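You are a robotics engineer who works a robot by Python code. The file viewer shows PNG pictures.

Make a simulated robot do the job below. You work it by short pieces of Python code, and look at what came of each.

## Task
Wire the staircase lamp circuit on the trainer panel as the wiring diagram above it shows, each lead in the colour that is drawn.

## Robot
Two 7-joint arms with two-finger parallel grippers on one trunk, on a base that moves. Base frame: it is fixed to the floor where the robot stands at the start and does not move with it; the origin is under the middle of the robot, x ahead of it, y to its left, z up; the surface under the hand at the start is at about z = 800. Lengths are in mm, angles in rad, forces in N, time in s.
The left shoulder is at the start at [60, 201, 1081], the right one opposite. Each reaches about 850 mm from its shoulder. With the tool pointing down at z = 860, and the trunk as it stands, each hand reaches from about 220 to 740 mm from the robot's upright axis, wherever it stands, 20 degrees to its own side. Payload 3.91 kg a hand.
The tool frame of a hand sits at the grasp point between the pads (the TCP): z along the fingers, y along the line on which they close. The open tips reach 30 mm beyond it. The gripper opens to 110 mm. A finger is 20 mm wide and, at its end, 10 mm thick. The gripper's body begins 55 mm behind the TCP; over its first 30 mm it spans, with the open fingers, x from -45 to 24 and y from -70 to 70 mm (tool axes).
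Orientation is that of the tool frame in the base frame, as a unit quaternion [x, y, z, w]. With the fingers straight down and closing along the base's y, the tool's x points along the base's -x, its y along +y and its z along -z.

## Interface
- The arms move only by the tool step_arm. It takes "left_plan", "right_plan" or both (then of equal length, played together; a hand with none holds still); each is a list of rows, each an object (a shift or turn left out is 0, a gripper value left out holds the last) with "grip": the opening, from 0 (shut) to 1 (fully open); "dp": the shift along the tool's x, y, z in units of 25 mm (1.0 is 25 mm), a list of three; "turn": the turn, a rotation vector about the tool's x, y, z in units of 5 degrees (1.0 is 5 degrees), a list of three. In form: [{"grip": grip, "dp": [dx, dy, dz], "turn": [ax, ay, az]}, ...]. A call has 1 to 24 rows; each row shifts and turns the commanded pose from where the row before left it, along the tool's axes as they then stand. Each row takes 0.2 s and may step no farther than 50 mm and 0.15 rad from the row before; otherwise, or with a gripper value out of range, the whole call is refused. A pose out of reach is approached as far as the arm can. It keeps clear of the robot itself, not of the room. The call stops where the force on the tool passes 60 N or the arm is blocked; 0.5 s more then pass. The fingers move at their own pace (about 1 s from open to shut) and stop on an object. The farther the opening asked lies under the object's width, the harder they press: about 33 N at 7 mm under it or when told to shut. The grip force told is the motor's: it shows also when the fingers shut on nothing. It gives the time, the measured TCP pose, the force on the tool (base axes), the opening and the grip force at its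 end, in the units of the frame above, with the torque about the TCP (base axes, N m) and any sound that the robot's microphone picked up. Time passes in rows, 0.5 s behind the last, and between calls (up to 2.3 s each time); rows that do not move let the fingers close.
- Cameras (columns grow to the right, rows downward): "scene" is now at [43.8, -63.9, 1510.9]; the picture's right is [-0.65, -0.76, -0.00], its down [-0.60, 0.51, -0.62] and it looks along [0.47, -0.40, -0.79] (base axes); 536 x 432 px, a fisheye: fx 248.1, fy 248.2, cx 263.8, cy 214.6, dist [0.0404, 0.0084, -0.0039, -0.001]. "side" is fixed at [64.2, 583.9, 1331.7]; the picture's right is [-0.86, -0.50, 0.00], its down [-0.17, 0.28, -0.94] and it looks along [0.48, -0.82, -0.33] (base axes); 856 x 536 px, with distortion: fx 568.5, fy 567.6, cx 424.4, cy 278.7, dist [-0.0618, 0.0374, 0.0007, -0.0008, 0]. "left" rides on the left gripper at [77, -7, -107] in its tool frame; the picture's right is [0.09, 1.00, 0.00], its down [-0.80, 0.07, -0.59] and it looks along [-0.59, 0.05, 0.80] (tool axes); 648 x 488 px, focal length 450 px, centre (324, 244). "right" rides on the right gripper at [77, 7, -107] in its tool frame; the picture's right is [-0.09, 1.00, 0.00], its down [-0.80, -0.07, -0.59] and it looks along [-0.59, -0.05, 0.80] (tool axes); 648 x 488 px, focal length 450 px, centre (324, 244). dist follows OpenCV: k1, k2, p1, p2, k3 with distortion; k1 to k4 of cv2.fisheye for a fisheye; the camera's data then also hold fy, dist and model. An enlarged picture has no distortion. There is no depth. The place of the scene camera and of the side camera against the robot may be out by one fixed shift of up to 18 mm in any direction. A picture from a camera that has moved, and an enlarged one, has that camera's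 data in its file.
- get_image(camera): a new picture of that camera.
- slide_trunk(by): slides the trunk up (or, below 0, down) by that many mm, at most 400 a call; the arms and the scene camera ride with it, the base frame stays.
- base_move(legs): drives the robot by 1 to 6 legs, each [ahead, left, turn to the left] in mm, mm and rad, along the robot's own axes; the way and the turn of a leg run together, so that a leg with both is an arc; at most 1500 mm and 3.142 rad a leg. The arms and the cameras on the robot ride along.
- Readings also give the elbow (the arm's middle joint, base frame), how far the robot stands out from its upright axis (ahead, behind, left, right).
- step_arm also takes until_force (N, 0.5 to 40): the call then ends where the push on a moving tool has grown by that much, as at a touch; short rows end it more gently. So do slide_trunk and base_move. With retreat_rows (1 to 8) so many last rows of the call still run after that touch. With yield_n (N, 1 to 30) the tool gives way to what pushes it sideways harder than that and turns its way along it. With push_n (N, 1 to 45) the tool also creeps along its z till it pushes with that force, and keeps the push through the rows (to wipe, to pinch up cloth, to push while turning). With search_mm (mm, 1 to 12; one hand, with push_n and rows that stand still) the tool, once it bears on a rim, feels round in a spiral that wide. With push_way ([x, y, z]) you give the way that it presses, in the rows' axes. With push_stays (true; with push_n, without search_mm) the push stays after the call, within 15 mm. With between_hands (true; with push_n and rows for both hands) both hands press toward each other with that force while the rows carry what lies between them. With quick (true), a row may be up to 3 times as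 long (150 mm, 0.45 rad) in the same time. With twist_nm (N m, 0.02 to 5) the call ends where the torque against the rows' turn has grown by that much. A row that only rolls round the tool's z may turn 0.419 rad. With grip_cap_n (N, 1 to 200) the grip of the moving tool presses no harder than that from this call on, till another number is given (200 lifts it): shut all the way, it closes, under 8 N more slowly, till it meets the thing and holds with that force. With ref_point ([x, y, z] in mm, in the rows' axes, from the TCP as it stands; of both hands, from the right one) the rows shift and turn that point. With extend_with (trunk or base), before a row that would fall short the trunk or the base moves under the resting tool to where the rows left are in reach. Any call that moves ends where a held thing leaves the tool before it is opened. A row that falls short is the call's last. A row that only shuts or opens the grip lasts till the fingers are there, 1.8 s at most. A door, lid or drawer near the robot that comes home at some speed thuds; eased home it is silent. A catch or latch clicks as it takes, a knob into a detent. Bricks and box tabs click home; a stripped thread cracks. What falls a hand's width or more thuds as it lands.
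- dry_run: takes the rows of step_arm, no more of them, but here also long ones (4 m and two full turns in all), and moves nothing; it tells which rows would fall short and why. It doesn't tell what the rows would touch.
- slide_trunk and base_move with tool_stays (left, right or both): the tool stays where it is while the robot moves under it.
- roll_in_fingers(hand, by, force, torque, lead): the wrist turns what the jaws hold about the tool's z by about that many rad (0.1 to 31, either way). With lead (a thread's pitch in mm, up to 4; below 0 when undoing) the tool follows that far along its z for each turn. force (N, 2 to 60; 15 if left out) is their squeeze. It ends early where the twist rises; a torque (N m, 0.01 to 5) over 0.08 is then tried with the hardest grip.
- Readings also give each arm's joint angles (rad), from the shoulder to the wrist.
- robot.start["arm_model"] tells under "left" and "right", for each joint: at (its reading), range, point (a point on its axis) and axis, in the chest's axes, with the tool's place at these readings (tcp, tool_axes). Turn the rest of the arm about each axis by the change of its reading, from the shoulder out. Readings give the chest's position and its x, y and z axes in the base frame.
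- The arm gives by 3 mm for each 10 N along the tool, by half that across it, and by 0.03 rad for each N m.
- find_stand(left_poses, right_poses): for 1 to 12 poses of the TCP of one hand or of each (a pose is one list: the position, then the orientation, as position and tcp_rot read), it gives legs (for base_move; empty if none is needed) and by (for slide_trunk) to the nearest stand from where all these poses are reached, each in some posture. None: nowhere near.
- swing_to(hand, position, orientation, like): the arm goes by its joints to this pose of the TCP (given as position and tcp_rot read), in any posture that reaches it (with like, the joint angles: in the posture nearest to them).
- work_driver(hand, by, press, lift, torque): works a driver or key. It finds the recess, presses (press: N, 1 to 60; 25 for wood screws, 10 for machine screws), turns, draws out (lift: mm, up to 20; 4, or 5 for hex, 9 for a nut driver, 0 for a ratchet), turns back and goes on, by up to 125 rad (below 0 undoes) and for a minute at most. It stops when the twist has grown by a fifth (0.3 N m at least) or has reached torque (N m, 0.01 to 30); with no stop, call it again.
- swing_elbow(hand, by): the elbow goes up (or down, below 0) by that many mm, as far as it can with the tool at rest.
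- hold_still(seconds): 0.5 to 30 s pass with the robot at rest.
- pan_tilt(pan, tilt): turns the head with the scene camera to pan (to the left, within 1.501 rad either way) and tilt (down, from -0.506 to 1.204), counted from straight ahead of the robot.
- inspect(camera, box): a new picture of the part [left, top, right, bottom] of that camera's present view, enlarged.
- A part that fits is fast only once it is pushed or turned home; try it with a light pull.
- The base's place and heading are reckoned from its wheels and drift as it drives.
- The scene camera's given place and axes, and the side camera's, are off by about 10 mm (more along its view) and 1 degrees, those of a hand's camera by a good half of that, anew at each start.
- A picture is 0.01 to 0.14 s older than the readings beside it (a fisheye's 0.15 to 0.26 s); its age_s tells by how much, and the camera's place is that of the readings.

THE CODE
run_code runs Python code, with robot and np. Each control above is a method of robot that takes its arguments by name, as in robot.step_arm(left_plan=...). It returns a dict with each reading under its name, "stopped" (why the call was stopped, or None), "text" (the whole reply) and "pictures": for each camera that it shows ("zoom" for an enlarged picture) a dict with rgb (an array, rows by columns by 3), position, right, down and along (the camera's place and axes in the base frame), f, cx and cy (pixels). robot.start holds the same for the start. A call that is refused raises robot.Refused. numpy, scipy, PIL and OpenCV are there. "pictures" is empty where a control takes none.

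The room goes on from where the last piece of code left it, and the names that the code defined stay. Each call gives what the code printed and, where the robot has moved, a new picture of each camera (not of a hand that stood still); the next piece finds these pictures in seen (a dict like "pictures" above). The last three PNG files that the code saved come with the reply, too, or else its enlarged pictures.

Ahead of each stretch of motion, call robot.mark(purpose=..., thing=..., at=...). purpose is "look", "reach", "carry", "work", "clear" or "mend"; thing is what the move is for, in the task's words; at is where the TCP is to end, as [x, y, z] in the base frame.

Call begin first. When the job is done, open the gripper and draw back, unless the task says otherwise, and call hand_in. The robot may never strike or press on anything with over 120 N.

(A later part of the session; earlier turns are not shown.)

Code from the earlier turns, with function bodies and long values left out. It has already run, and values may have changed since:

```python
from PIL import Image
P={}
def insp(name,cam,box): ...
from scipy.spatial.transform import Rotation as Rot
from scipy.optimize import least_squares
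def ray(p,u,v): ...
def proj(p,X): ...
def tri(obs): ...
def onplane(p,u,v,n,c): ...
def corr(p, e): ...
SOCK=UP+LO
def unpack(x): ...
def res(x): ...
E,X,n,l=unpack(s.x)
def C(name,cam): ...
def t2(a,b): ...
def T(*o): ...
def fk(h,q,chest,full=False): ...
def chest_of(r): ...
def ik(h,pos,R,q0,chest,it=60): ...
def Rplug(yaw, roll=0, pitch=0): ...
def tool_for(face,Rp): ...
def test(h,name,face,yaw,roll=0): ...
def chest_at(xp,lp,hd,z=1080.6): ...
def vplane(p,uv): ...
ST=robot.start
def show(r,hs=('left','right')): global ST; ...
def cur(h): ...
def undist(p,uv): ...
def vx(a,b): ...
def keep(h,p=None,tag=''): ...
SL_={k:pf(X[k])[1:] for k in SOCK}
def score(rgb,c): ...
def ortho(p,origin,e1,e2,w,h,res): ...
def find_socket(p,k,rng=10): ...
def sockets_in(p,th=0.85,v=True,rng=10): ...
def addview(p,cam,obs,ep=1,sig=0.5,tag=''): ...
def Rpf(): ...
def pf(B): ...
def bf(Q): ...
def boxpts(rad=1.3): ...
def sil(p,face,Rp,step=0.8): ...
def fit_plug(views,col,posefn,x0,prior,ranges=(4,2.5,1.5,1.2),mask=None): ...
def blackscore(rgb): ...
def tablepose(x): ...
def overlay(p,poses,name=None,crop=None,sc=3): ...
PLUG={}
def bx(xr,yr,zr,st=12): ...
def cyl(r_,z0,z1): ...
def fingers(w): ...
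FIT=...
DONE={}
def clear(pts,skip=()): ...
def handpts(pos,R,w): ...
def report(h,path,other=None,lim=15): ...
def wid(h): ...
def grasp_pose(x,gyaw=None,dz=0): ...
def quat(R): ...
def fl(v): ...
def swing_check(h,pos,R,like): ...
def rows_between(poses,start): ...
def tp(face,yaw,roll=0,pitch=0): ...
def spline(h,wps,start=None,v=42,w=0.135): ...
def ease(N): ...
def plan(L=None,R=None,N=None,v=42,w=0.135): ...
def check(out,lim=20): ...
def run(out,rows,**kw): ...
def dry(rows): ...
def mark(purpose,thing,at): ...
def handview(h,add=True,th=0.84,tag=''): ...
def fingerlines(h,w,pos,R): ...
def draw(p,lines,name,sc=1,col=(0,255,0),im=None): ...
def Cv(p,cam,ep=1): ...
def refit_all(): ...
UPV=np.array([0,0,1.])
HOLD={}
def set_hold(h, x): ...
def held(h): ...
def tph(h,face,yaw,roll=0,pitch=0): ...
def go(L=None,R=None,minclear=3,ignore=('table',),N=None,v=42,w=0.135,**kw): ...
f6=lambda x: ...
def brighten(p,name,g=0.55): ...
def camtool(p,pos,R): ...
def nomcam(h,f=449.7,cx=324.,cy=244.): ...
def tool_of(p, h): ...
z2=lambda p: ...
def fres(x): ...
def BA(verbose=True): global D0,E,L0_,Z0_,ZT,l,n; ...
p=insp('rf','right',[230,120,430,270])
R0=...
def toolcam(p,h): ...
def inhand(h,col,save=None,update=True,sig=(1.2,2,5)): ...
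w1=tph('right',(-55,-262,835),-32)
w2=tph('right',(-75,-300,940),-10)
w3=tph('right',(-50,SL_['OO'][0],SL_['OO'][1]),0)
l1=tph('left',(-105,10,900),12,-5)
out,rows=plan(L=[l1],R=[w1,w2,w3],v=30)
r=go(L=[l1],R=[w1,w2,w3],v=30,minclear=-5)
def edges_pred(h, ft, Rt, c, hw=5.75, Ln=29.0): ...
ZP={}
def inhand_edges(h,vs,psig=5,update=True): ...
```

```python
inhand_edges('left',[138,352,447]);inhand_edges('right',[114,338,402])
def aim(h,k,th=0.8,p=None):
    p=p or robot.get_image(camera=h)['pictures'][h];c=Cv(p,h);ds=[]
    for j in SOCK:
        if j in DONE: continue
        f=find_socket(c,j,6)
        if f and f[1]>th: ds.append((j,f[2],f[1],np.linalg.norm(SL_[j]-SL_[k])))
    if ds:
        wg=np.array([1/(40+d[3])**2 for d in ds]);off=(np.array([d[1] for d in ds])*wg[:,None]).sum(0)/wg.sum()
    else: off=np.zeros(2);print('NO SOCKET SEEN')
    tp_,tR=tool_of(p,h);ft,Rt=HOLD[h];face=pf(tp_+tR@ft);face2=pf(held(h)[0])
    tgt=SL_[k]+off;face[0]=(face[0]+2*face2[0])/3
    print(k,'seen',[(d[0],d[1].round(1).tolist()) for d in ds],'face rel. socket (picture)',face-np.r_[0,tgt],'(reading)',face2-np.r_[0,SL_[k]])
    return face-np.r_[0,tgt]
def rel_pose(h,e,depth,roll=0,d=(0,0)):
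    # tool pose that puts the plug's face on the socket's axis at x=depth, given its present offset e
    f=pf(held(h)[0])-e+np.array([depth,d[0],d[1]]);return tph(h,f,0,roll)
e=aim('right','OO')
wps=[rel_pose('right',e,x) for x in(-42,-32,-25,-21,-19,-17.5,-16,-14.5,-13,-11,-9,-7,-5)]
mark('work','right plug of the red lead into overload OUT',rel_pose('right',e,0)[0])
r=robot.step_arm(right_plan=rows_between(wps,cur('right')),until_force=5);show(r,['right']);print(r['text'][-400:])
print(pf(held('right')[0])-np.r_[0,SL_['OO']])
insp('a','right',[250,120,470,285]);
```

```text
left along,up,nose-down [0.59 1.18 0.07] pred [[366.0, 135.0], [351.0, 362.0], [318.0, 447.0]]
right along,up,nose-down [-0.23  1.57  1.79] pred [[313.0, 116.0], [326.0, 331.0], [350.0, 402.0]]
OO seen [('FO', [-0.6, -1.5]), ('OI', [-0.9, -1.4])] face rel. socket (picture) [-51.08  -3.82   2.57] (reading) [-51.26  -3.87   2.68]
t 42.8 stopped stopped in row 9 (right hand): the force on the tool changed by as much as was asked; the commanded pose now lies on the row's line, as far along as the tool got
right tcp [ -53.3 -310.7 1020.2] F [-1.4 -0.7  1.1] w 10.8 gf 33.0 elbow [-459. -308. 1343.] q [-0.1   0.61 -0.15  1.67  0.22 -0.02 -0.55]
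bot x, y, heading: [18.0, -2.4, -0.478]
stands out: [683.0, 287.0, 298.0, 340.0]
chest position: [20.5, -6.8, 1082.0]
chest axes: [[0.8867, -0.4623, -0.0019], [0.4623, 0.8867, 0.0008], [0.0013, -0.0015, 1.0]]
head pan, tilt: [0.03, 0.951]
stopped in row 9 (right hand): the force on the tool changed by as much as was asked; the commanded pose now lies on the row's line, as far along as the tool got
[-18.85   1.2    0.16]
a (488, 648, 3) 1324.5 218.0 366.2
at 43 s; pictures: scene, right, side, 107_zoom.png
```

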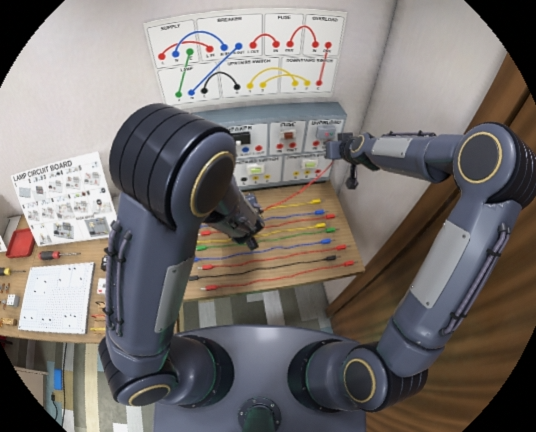

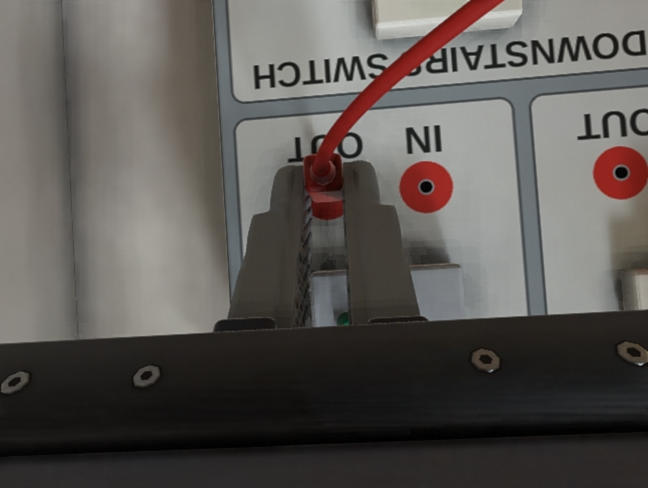

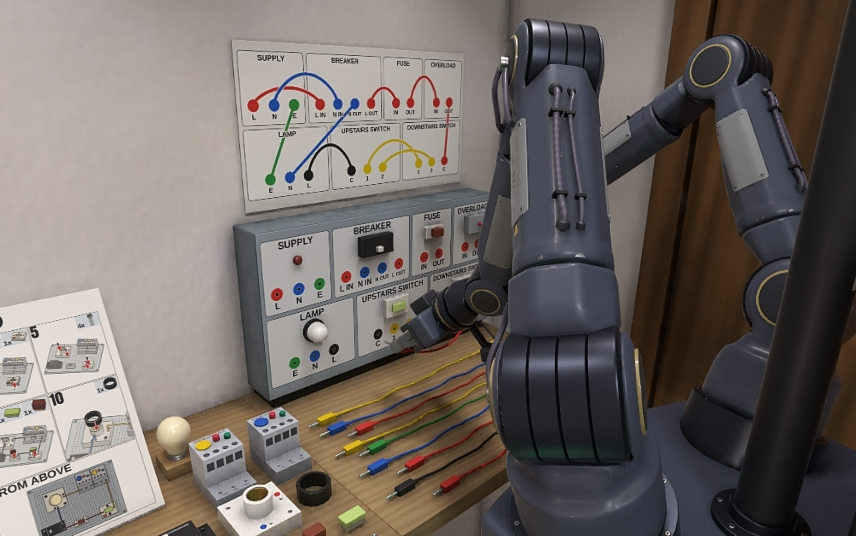

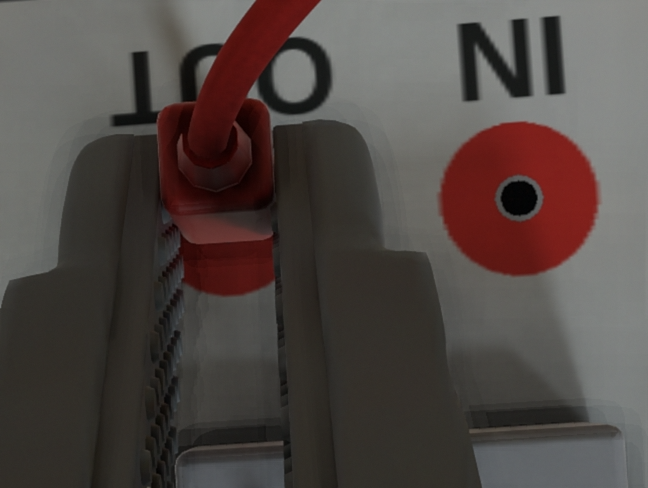

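```python
e=aim('right','OO')
p=P['a'];c=Cv(p,'right');tp_,tR=tool_of(p,'right');ft,Rt=HOLD['right']
f=find_socket(c,'OI');print(f)
sk=bf([0,*(SL_['OO']+f[2])]);ring=[sk+r_*(np.cos(a)*l+np.sin(a)*UPV) for r_ in (2.5,) for a in np.linspace(0,6.3,30)]
ring2=[sk+11*(np.cos(a)*l+np.sin(a)*UPV) for a in np.linspace(0,6.3,30)]
draw(c,[np.array(ring),np.array(ring2)],'o1.png',im=overlay(c,[(tp_+tR@ft,tR@Rt)],sc=1));
print(Rot.from_matrix(Rpf().T@held('right')[1]).as_euler('ZYX',degrees=True))
```

```text
OO seen [('FO', [-0.5, -2.4]), ('OI', [-0.6, -2.1])] face rel. socket (picture) [-18.32   0.76  -0.26] (reading) [-18.85   1.2    0.16]
(array([518.81, 198.73]), 0.9208756685256958, array([-0.63, -2.14]))
[-0.35 -0.01  0.27]
at 43 s; pictures: o1.png
```

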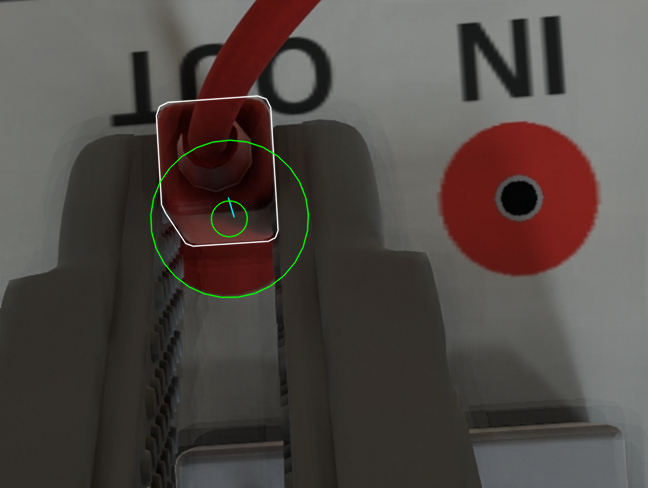

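```python
p0,R0=cur('right');way=fl(R0.T@n)
r=robot.step_arm(right_plan=[{'dp':[0,0,0]}]*3,push_n=20,push_way=way,search_mm=3);show(r,['right']);print(r['text'].split('head pan')[1])
print(pf(held('right')[0])-np.r_[0,SL_['OO']])
e=aim('right','OO')
insp('a','right',[250,120,470,285]);
```

```text
t 49.5 stopped stopped in row 3 (right hand): it sank and bears again, or is held from two sides; the commanded pose is now the measured one
right tcp [ -34.2 -312.5 1024. ] F [-4.6 -1.   0.7] w 10.8 gf 33.5 elbow [-444. -289. 1343.] q [-0.21  0.66 -0.29  1.55  0.23  0.13 -0.5 ]
, tilt: [0.03, 0.951]
heard: snap
stopped in row 3 (right hand): it sank and bears again, or is held from two sides; the commanded pose is now the measured one
[-1.16 -0.6   1.72]
OO seen [('OI', [0.8, -0.8])] face rel. socket (picture) [-1.46 -0.24  1.07] (reading) [-1.16 -0.6   1.72]
a (488, 648, 3) 1324.5 218.0 366.2
at 49 s; pictures: scene, right, side, 112_zoom.png
```

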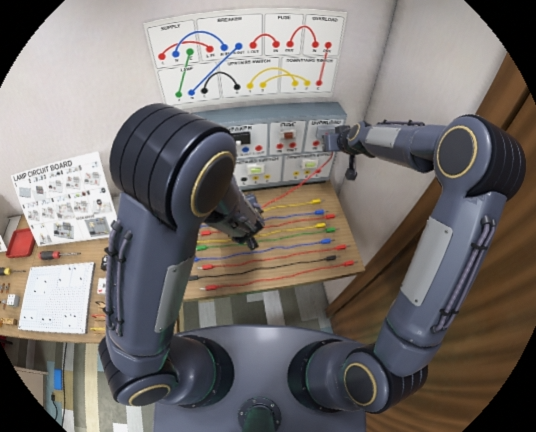

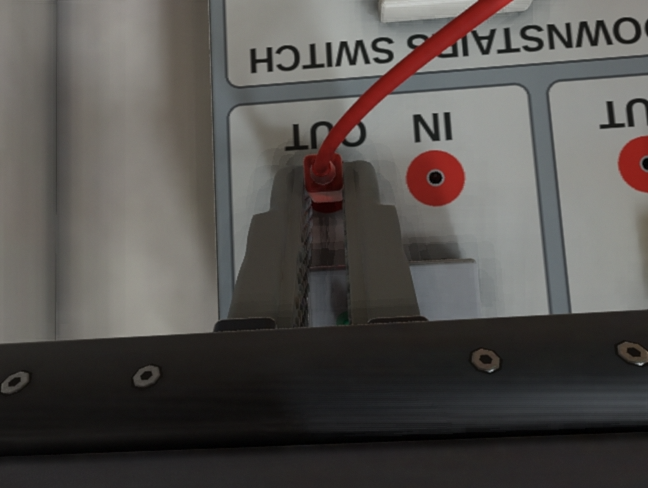

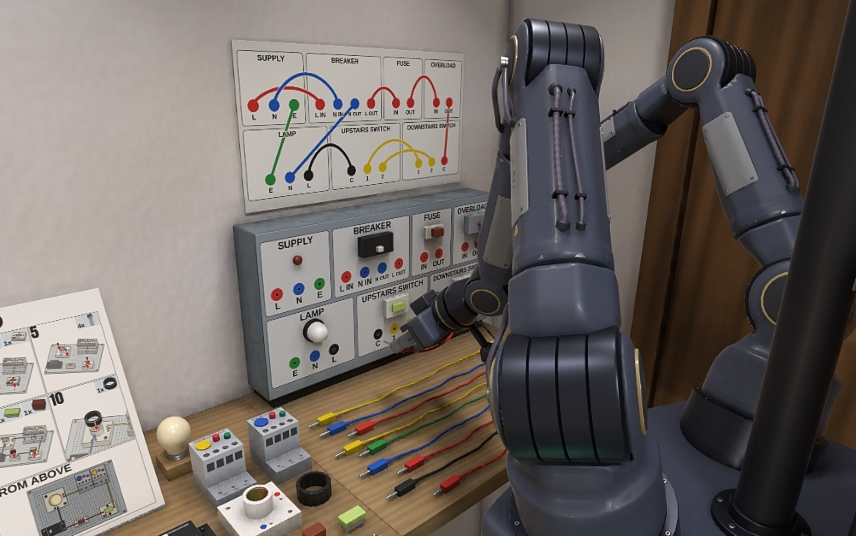

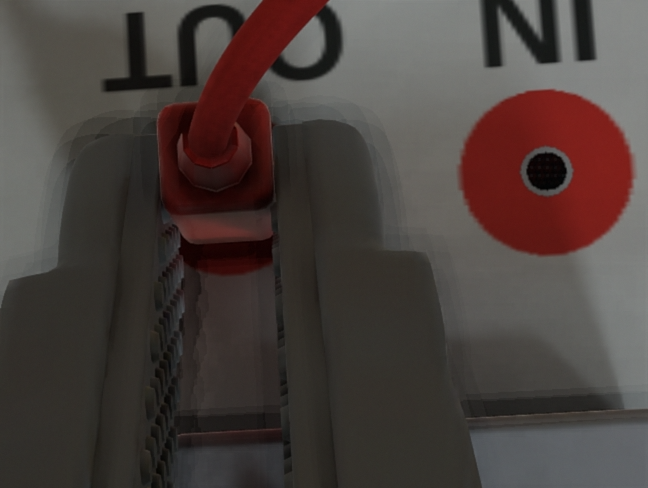

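```python
DONE['OO']='red'
def go2(L=None,R=None,pre=None,minclear=3,ignore=('table',),N=None,v=42,w=0.135,dryonly=False,**kw):
    # pre: {hand: opening} opened in a first row
    from scipy.spatial import cKDTree
    if pre:
        for h in pre: ST[h+'_gripper_width']=pre[h]
    out,rows=plan(L,R,N,v,w);check(out,15)
    for h in out:
        o='left' if h=='right' else 'right'
        for i,ps in enumerate(out[h]):
            pts=handpts(*ps);c=clear(pts)
            po=out[o][i] if o in out else cur(o)+(wid(o),)
            c['other']=float(cKDTree(handpts(*po)).query(pts)[0].min())-15
            bad={k:round(v_,1) for k,v_ in c.items() if v_<(minclear if k not in ignore and not k.startswith('plug') else -1.5)}
            if bad: raise RuntimeError(f'not moved: {h} row {i} {bad}')
    if pre:
        for h in rows: rows[h]=[{'grip':pre[h]/110} if h in pre else {'dp':[0,0,0]}]+rows[h]
    t=robot.dry_run(**{h+'_plan':rows[h][:24] for h in rows})['text']
    if t.strip()!='every row is in reach' or dryonly: print(t);raise RuntimeError('not moved')
    return run(out,rows,**kw)
p0,R0=cur('right')
rw=[(p0-R0[:,2]*45,R0),tp((-115,-335,1085),0)]
lw=[tph('left',(-95,-80,890),5,-12),tph('left',(-62,-220,875),0,-20),tph('left',(-46,*SL_['DC']),0,-20)]
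mark('carry','left plug of the red lead to downstairs switch C',tph('left',(0,*SL_['DC']),0,-20)[0])
r=go2(L=lw,R=rw,pre={'right':28},v=30)
```

```text
left clearances {}
right clearances {'ovl': (1.4, 1), 'panel': (9.8, 0), 'plugOO': (6.5, 0)}
Traceback (most recent call last):
  File "code46", line 26, in <module>
    r=go2(L=lw,R=rw,pre={'right':28},v=30)
  File "code46", line 16, in go2
    if bad: raise RuntimeError(f'not moved: {h} row {i} {bad}')
            ^^^^^^^^^^^^^^^^^^^^^^^^^^^^^^^^^^^^^^^^^^^^^^^^^^^
RuntimeError: not moved: right row 0 {'ovl': 2.4}
at 49 s; pictures: none, as the robot has not moved
```

```python
FIT['ovl']=((-16,0),(-330,-260),(1030,1078));FIT['ovlb']=((-24,0),(-318,-285),(1043,1060))
FIT['brk']=((-17,0),(-75,15),(1028,1078));FIT['brkb']=((-26,0),(-40,-20),(1036,1054))
r=go2(L=lw,R=rw,pre={'right':28},v=30)
```

```text
left clearances {}
right clearances {'ovl': (6.1, 1), 'panel': (9.8, 0), 'ovlb': (7.8, 0), 'plugOO': (6.5, 0)}
t 54.0 stopped None
left tcp [ -76.8 -294.6  893.5] F [-0.2 -0.5  0.1] w 10.8 gf 32.4 elbow [-355.  -35. 1218.] q [-0.74  1.38 -0.09  1.12 -1.61  0.62  2.32]
right tcp [-148.7 -336.3 1105.7] F [-0.8  0.2  0.2] w 27.9 gf 0.1 elbow [-575. -303. 1396.] q [-0.33  0.23 -0.42  1.87  0.15  0.2  -0.52]
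left rows 13 miss [ 2.1 -0.5  4.4] [-0.04 -0.15 -0.29]
right rows 13 miss [-0.2 -1.3 -1.7] [-0.22  0.1  -0.18]
at 54 s; pictures: scene, right, left, side
```

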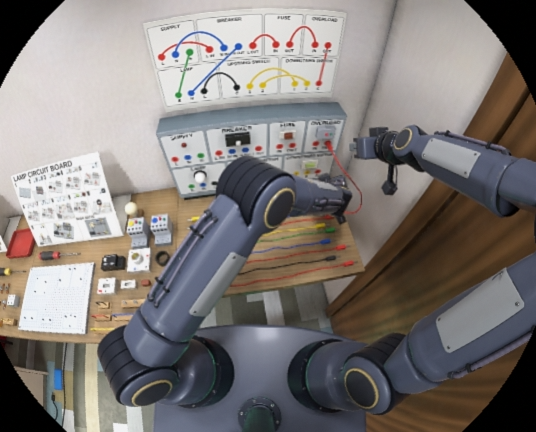

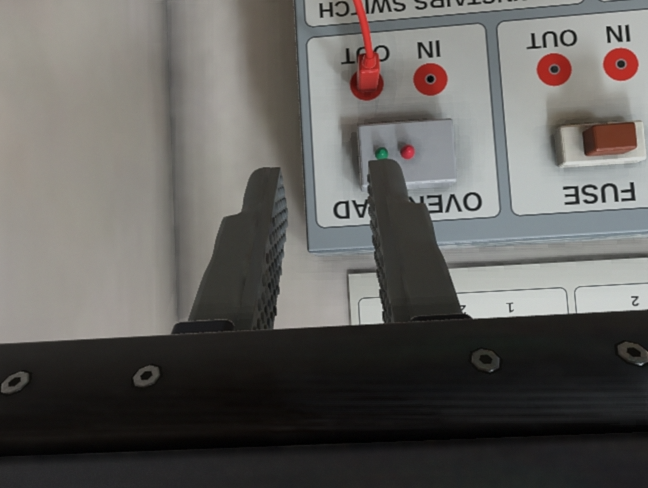

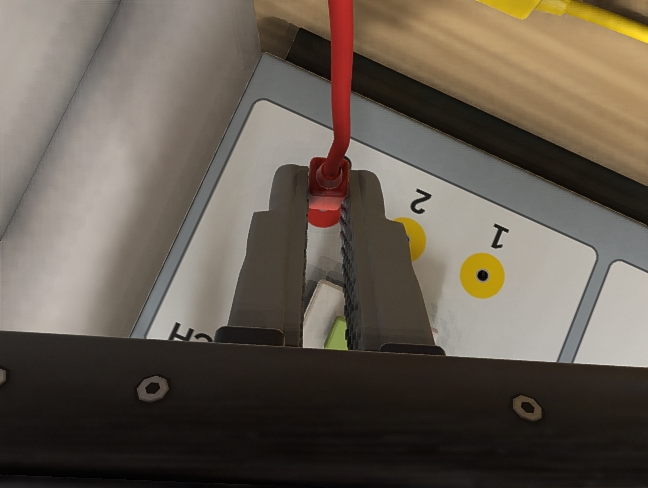

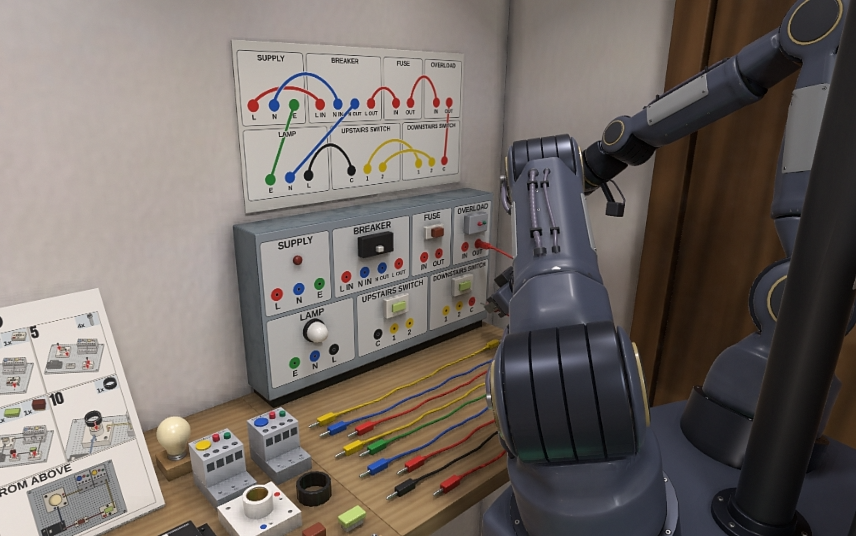

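```python
ZP['left']=robot.inspect(camera='left',box=[270,135,378,216])['pictures']['zoom']
hv=handview('right',tag='r up',th=0.82);hvl=handview('left',tag='l DC',th=0.8);BA()
e=aim('left','DC')
wps=[rel_pose('left',e,x,-20) for x in(-36,-27,-22.5,-21.5)]
mark('work','left plug of the red lead into downstairs switch C',rel_pose('left',e,0,-20)[0])
r=robot.step_arm(left_plan=rows_between(wps,cur('left')));show(r,['left'])
e=aim('left','DC')
insp('b','side',[455,225,515,265]);
```

```text
FI [-1.1  0.9] 0.83; FO [-1.1  0.9] 0.83; OI [-0.7  0.9] 0.85; 
D1 [-0.6 -0.1] 0.84; 
rms 0.38 yaw -16.78 T [674.6   -7.47   5.21] zu,zt [999.69 800.58] last dv [array([0.4, 0.1, 0.1]), array([ 0.5,  0.1, -0.1]), array([0.8, 1.3, 0.5]), array([ 0.3, -0.4, -0.5]), array([ 0.2,  0.2, -0.1])]
side [ 5.78 -0.55 16.05] [ 0.17  0.29 -0.8 ] | scene [ 3.75 -7.89 23.24] [-0.79  0.48 -0.03] | left [-0.72 -2.27  6.51] [-0.01  0.21 -0.05] | right [-1.09 -0.33 -0.31] [-0.26  0.06 -0.55] | 
DC seen [('D1', [-0.3, -0.1])] face rel. socket (picture) [-44.29  -0.92   3.65] (reading) [-44.05  -0.52   4.44]
t 55.2 stopped None
left tcp [ -55.  -294.5  888.1] F [ 0.3  0.1 -0.9] w 10.8 gf 32.7 elbow [-338.  -33. 1198.] q [-0.7   1.42 -0.08  1.03 -1.57  0.61  2.24]
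DC seen [('D1', [0.4, -0.9])] face rel. socket (picture) [-22.49  -0.51  -1.28] (reading) [-22.08  -0.06  -1.03]
b (537, 856, 3) 7585.9 -382.1 719.6
at 55 s; pictures: scene, left, side, 117_zoom.png, 123_zoom.png
```

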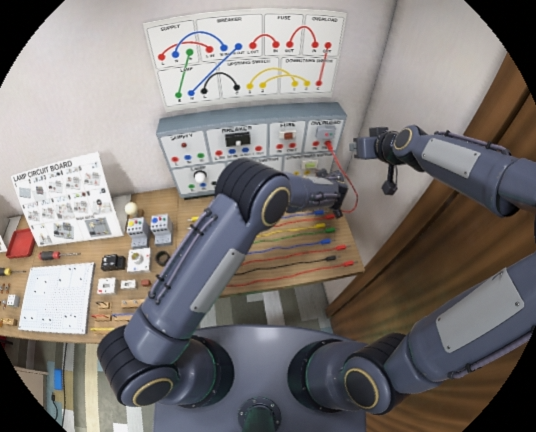

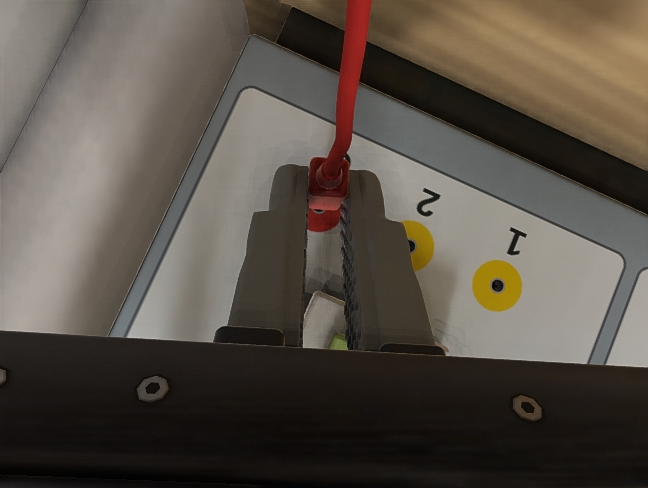

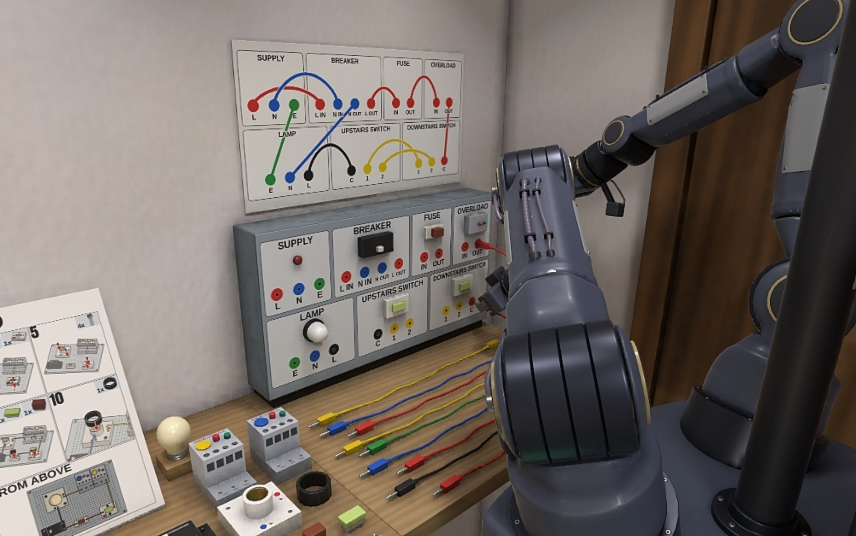

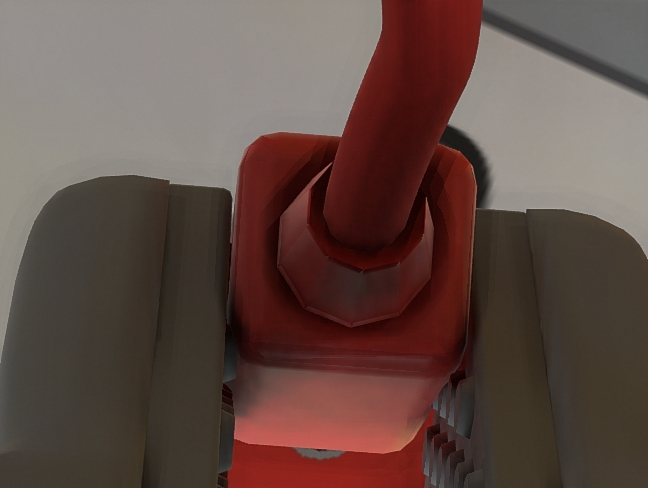

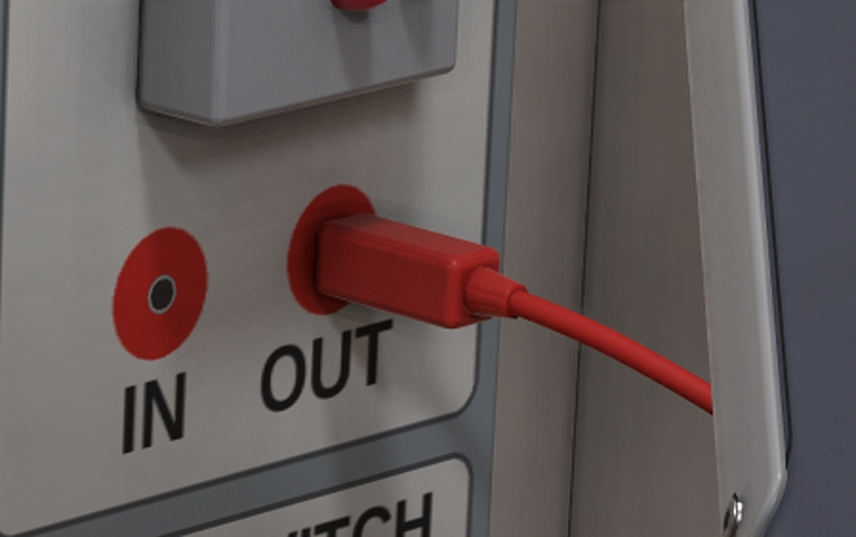

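```python
def heard(r): return [t for t in r['text'].split('\n') if t.startswith('heard')]
def push_in(h,k,e,roll=0,F=20):
    xs=[-21,-19.5,-17.5,-15,-12,-9,-6,-3.5,-1.5,0.5,2.5,4.5,6.5]
    wps=[rel_pose(h,e,x,roll) for x in xs if x>e[0]-.5]
    r=robot.step_arm(**{h+'_plan':rows_between(wps,cur(h))},until_force=F);show(r,[h])
    d=pf(held(h)[0])-np.r_[0,SL_[k]];print('face rel socket',d,heard(r));return r,d
r,d=push_in('left','DC',e,-20)
```

```text
t 58.6 stopped stopped in row 13 (left hand): the force on the tool changed by as much as was asked; the commanded pose now lies on the row's line, as far along as the tool got
left tcp [ -37.2 -293.6  889.3] F [-4.3  0.6  2.6] w 10.8 gf 32.7 elbow [-330.  -29. 1192.] q [-0.66  1.43 -0.06  0.97 -1.53  0.58  2.14]
face rel socket [-4.6   0.28 -0.17] ['heard: snap']
at 59 s; pictures: scene, left, side
```

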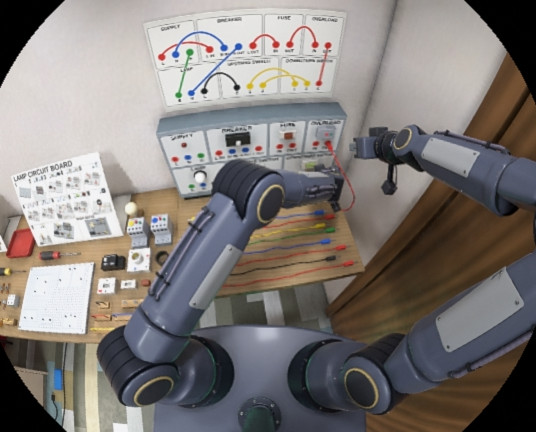

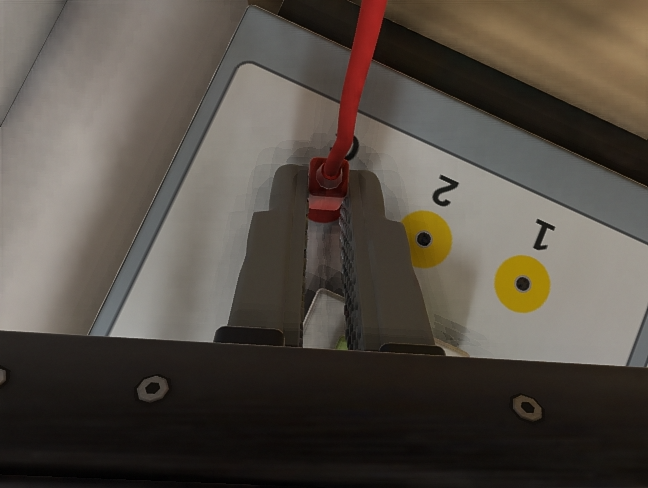

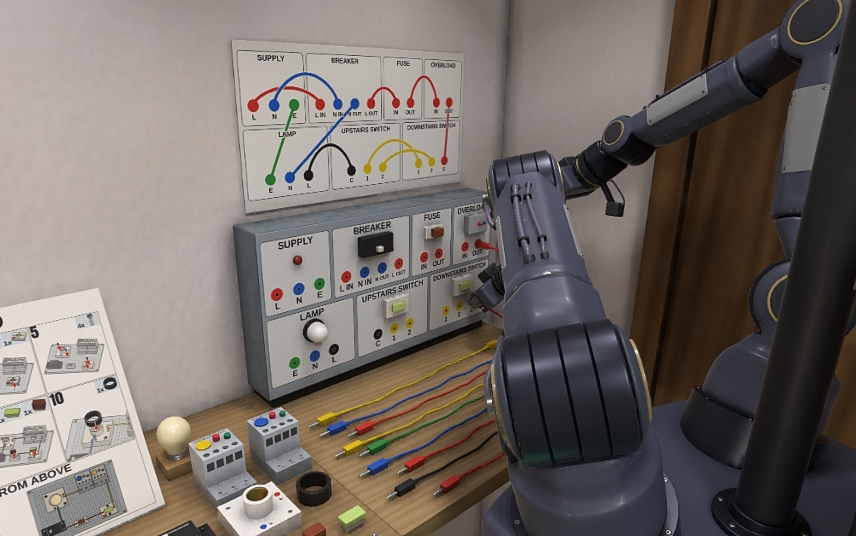

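```python
insp('b','side',[450,280,510,320]);
```

```text
b (537, 856, 3) 7602.1 -316.8 -17.3
at 59 s; pictures: 127_zoom.png
```

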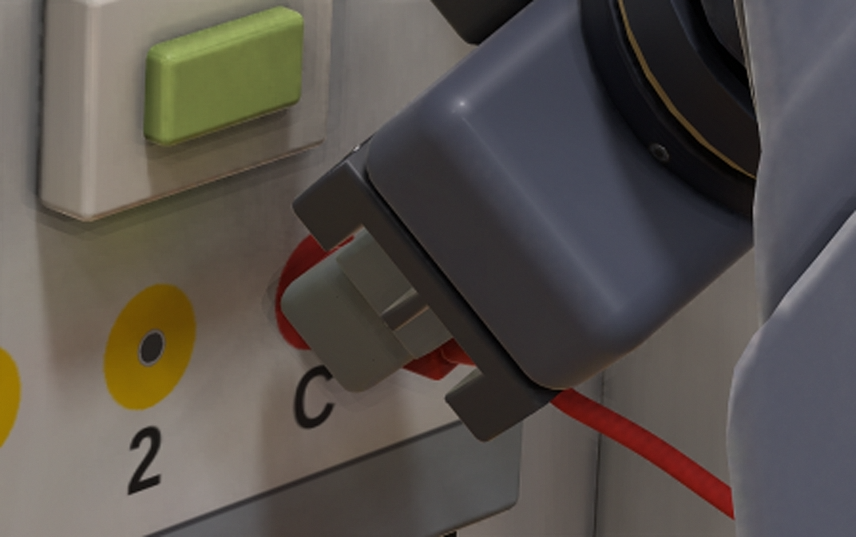

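```python
def seated(k,roll=0,gap=0): return bf([-gap,*SL_[k]]),Rplug(0,roll)
c=Cv(insp('b','side',[450,280,510,320]),'side');overlay(c,[seated('DC',-20)],'o1.png',sc=1)
c=Cv(insp('b2','side',[455,225,515,265]),'side');overlay(c,[seated('OO',0)],'o2.png',sc=1);
```

```text
b (537, 856, 3) 7602.1 -316.8 -17.3
b2 (537, 856, 3) 7585.9 -382.1 719.6
at 59 s; pictures: o1.png, o2.png
```

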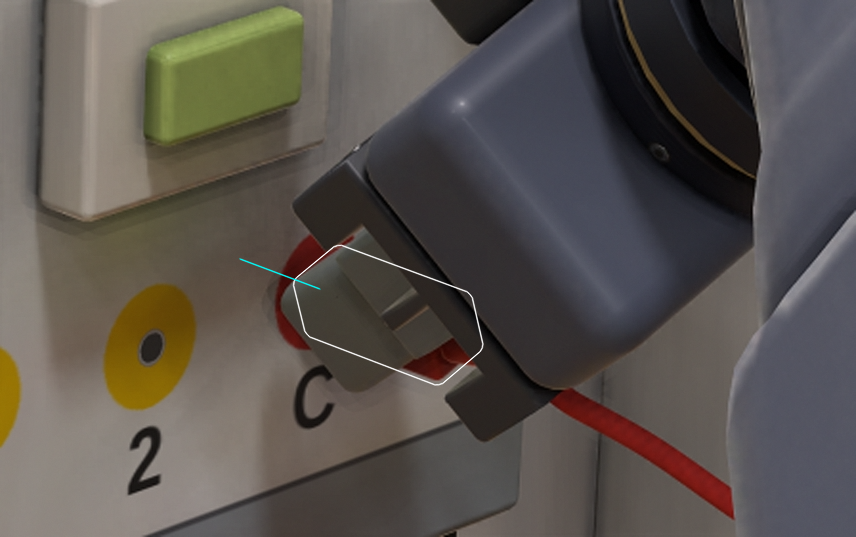

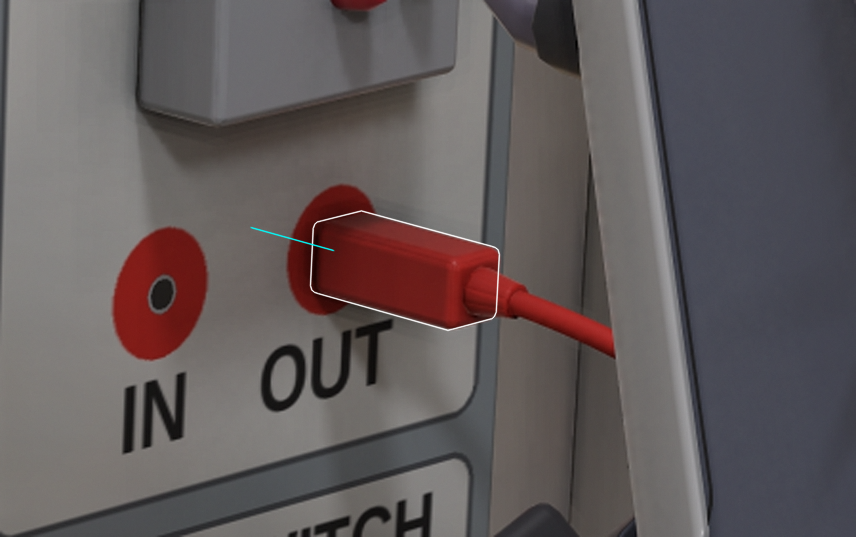

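```python
DONE['DC']='red'
p0,R0=cur('left')
lw=[(p0-R0[:,2]*40-n*5,R0),tp((-150,-170,930),5,-10)]
mark('clear','left plug of the red lead',lw[-1][0])
r=go2(L=lw,pre={'left':30},v=35)
x,cnt,md,gr=fit_plug([Cv(insp('b','side',[300,395,360,435]),'side')],'yellow',tablepose,PLUG['l',1],np.array([5,5,20]));print(PLUG['l',1],x,cnt,md)
gp,gR=grasp_pose(x,80);hp=gp-gR[:,2]*45+UPV*20-n*8
q1=swing_check('left',hp,gR,[-0.15,1.24,-0.02,1.37,1.88,-1.33,-0.54])
```

```text
left clearances {'plugDC': (6.9, 0)}
t 61.8 stopped None
left tcp [-183.2 -170.1  950. ] F [-0.7  0.3  0.5] w 29.5 gf 0.0 elbow [-418.   17. 1324.] q [-0.92  1.   -0.15  1.76 -1.6   0.79  2.5 ]
left rows 9 miss [ 0.6 -1.1 -2.1] [-0.07 -0.53  0.35]
b (537, 856, 3) 7490.1 1677.3 -1538.7
[-87.7  155.26  91.59] [-87.5  153.73  91.24] [89] 0.02179259630503089
q1 [-0.27  1.18  0.05  1.36  1.98 -1.48 -0.55] 1.4740507347228702e-06 elbow l range 14.46997844657979 105.06850116069475
[[-182.0, -168.0, 949.0], [-230.0, -209.0, 880.0], [-184.0, -274.0, 912.0], [-53.0, -219.0, 951.0], [0.0, -46.0, 922.0], [-104.0, 86.0, 872.0]]
left clearances {'lamp': (16.8, 19), 'upsw': (-8.6, 15), 'dnsw': (12.4, 12), 'brk': (22.8, 16), 'fuse': (22.2, 14), 'panel': (-41.2, 15), 'wall': (28.8, 15), 'table': (49.6, 5), 'brkb': (36.4, 17), 'plugOO': (51.4, 11), 'plugDC': (58.5, 11), 'other': (57.6, 10)}
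at 62 s; pictures: scene, left, side, 132_zoom.png
```

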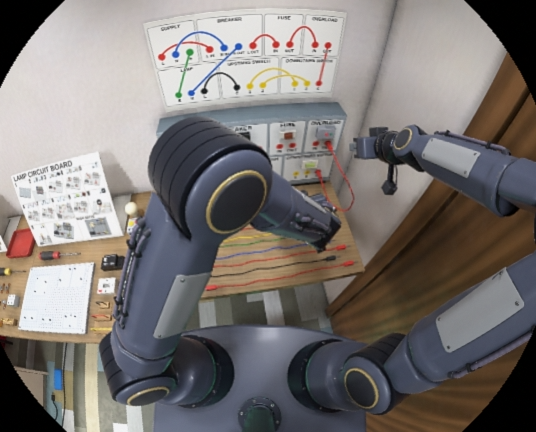

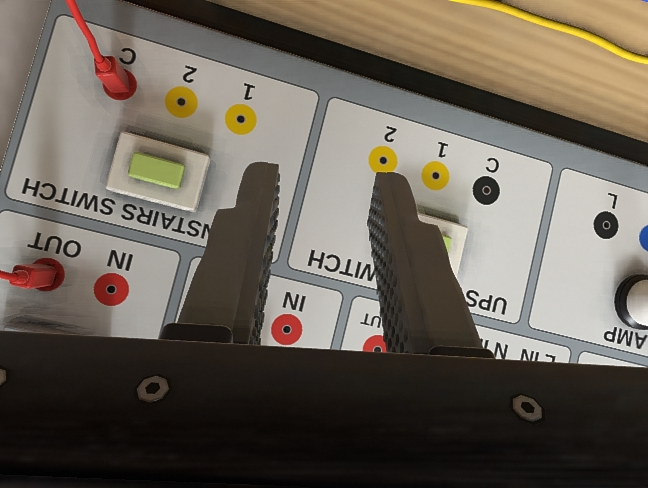

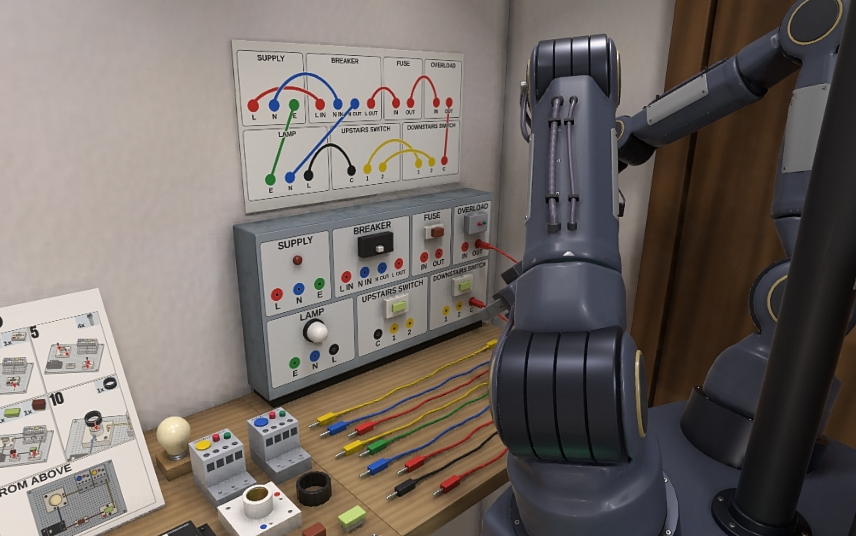

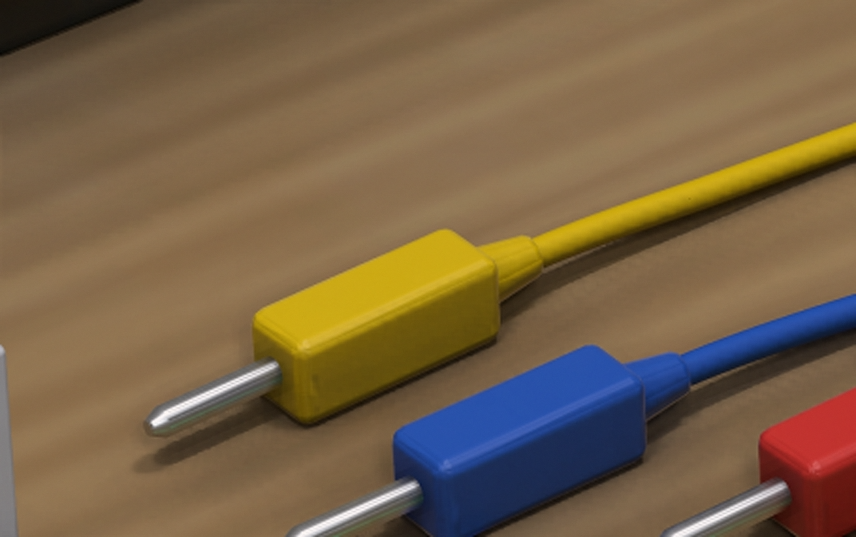

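```python
hvl=handview('left',tag='l back',th=0.82);BA()
def hover(gp,gR,back=28,up=14): return gp-gR[:,2]*back+UPV*up
PLUG['l',1]=np.array([-88.3,154.8,91.3])
gp,gR=grasp_pose(PLUG['l',1],84);report('left',[(gp,gR,24)],None,30)
mark('reach','left plug of the first yellow lead',gp)
r=go2(L=[tp((-140,20,905),50)+(24,),(hover(gp,gR),gR,24)],v=40)
def look_plug(h,key,col,save=None,box=None,prior=(3,3,10)):
    x0=PLUG[key];p0=robot.get_image(camera=h)['pictures'][h];uv=proj(Cv(p0,h),tablepose(x0)[0]-15*tablepose(x0)[1][:,0])
    u,v=np.clip(uv,[100,75],[548,413]).astype(int)
    p=robot.inspect(camera=h,box=[int(u-100),int(v-75),int(u+100),int(v+75)])['pictures']['zoom'];z=Cv(p,h)
    x,cnt,md,gr=fit_plug([z],col,tablepose,x0,np.array(prior));tp_,tR=tool_of(p,h);dd=pf(cur(h)[0])-pf(tp_)
    print(key,'was',x0,'now',x,cnt,round(md,2),round(gr,2),'reading-picture',dd)
    if save: draw(z,fingerlines(h,wid(h),tp_,tR),save,im=overlay(z,[tablepose(x)],sc=1))
    return x,dd
x,dd=look_plug('left',('l',1),'yellow','o1.png')
```

```text
FI [-0.1 -0.6] 0.86; OI [-0.4 -0.3] 0.91; LL [-0.3 -1.1] 0.89; UC [-0.  -1.1] 0.9; D1 [-0.4 -0.9] 0.82; D2 [-0.5 -0.9] 0.83; 
rms 0.38 yaw -16.82 T [674.6   -7.05   5.14] zu,zt [999.74 800.64] last dv [array([ 0.5,  0.1, -0.1]), array([0.8, 1.2, 0.4]), array([ 0.3, -0.4, -0.6]), array([ 0.2,  0.1, -0.1]), array([-0.1,  0.6,  0.4])]
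side [ 5.73 -0.74 15.75] [ 0.16  0.3  -0.79] | scene [ 3.76 -8.15 23.17] [-0.81  0.48 -0.01] | left [-0.74 -2.25  6.53] [-0.01  0.21 -0.02] | right [-1.07 -0.28 -0.3 ] [-0.24  0.05 -0.53] | 
left clearances {'lamp': (14.9, 0), 'table': (3.3, 0)}
left clearances {}
t 64.8 stopped None
left tcp [-91.8  99.5 856.4] F [-0.3  0.3  0. ] w 23.7 gf 0.0 elbow [-286.   53. 1216.] q [-0.43  1.26 -0.32  1.28 -0.85  1.31  2.46]
left rows 12 miss [-0.1 -0.5  1.3] [0.16 0.13 0.2 ]
('l', 1) was [-88.3 154.8  91.3] now [-88.55 153.21  90.71] [65] 0.07 -0.55 reading-picture [-0.72 -2.03  1.65]
at 65 s; pictures: scene, left, side, o1.png
```

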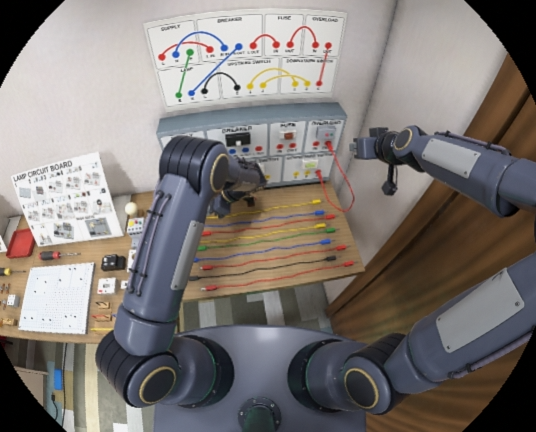

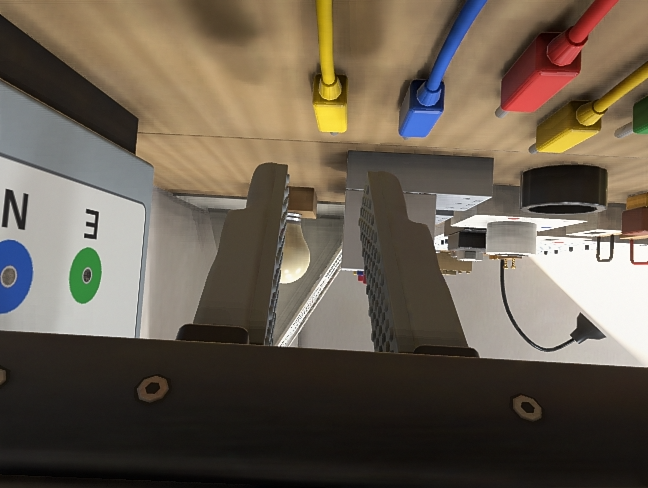

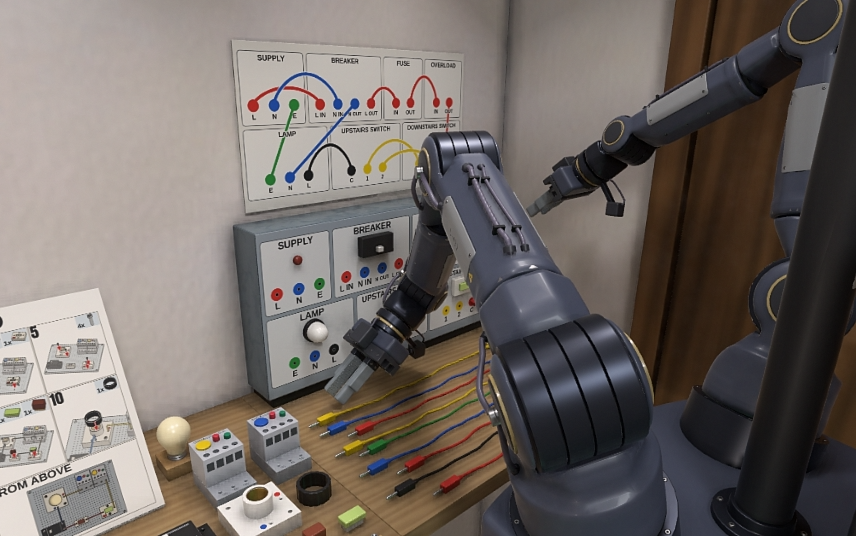

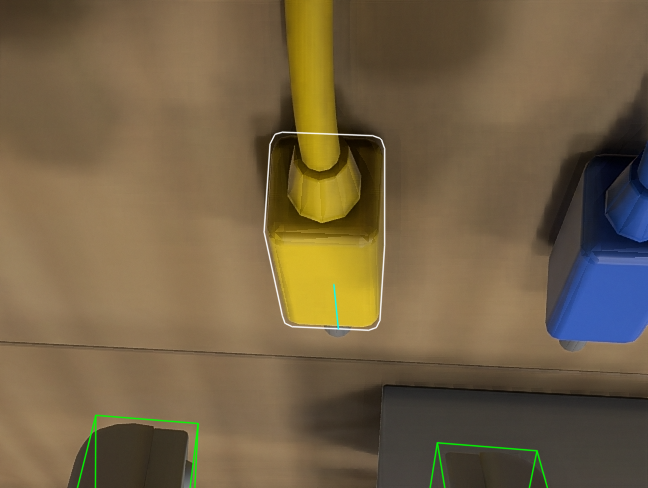

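```python
def grab(h,x,gyaw=None,dz=0.0):
    gp,gR=grasp_pose(x,gyaw,dz)
    wps=[(gp-gR[:,2]*16+UPV*11,gR),(gp-gR[:,2]*5+UPV*6,gR),(gp-gR[:,2]*1+UPV*2,gR),(gp,gR)]
    r=robot.step_arm(**{h+'_plan':rows_between(wps,cur(h))+[{'dp':[0,0,0]},{'grip':0.0}]});show(r,[h])
    p0,R0=cur(h);print('miss',(Rpf().T@(p0-gp)).round(1),'low corner',(p0+R0@[10,0,30])[2].round(1))
    set_hold(h,x);ZP[h]=robot.inspect(camera=h,box=[270,135,378,216])['pictures']['zoom']
    return r
xl=np.array([-88.8,153.8,91])
r=grab('left',xl,84)
c=Cv(insp('b','side',[300,385,375,435]),'side');overlay(c,[held('left')],'o1.png',sc=1)
Image.fromarray(ZP['left']['rgb']).save('o2.png');print(edges_pred('left',*HOLD['left'],toolcam(ZP['left'],'left')))
```

```text
t 67.5 stopped None
left tcp [-89.  122.4 822.3] F [1.6 1.3 1.6] w 10.8 gf 32.9 elbow [-275.   60. 1204.] q [-0.38  1.31 -0.32  1.29 -0.9   1.23  2.5 ]
miss [ 1.1  2.1 -0.8] low corner 800.5
left hold [-3.58  0.   37.92] 129.98 nominal [-4.37  0.   40.13] 130.0
b (537, 856, 3) 5999.7 1349.1 -1125.8
[[369.98 106.92]
 [354.46 335.53]
 [320.37 426.01]]
at 68 s; pictures: scene, left, side, o1.png, o2.png
```

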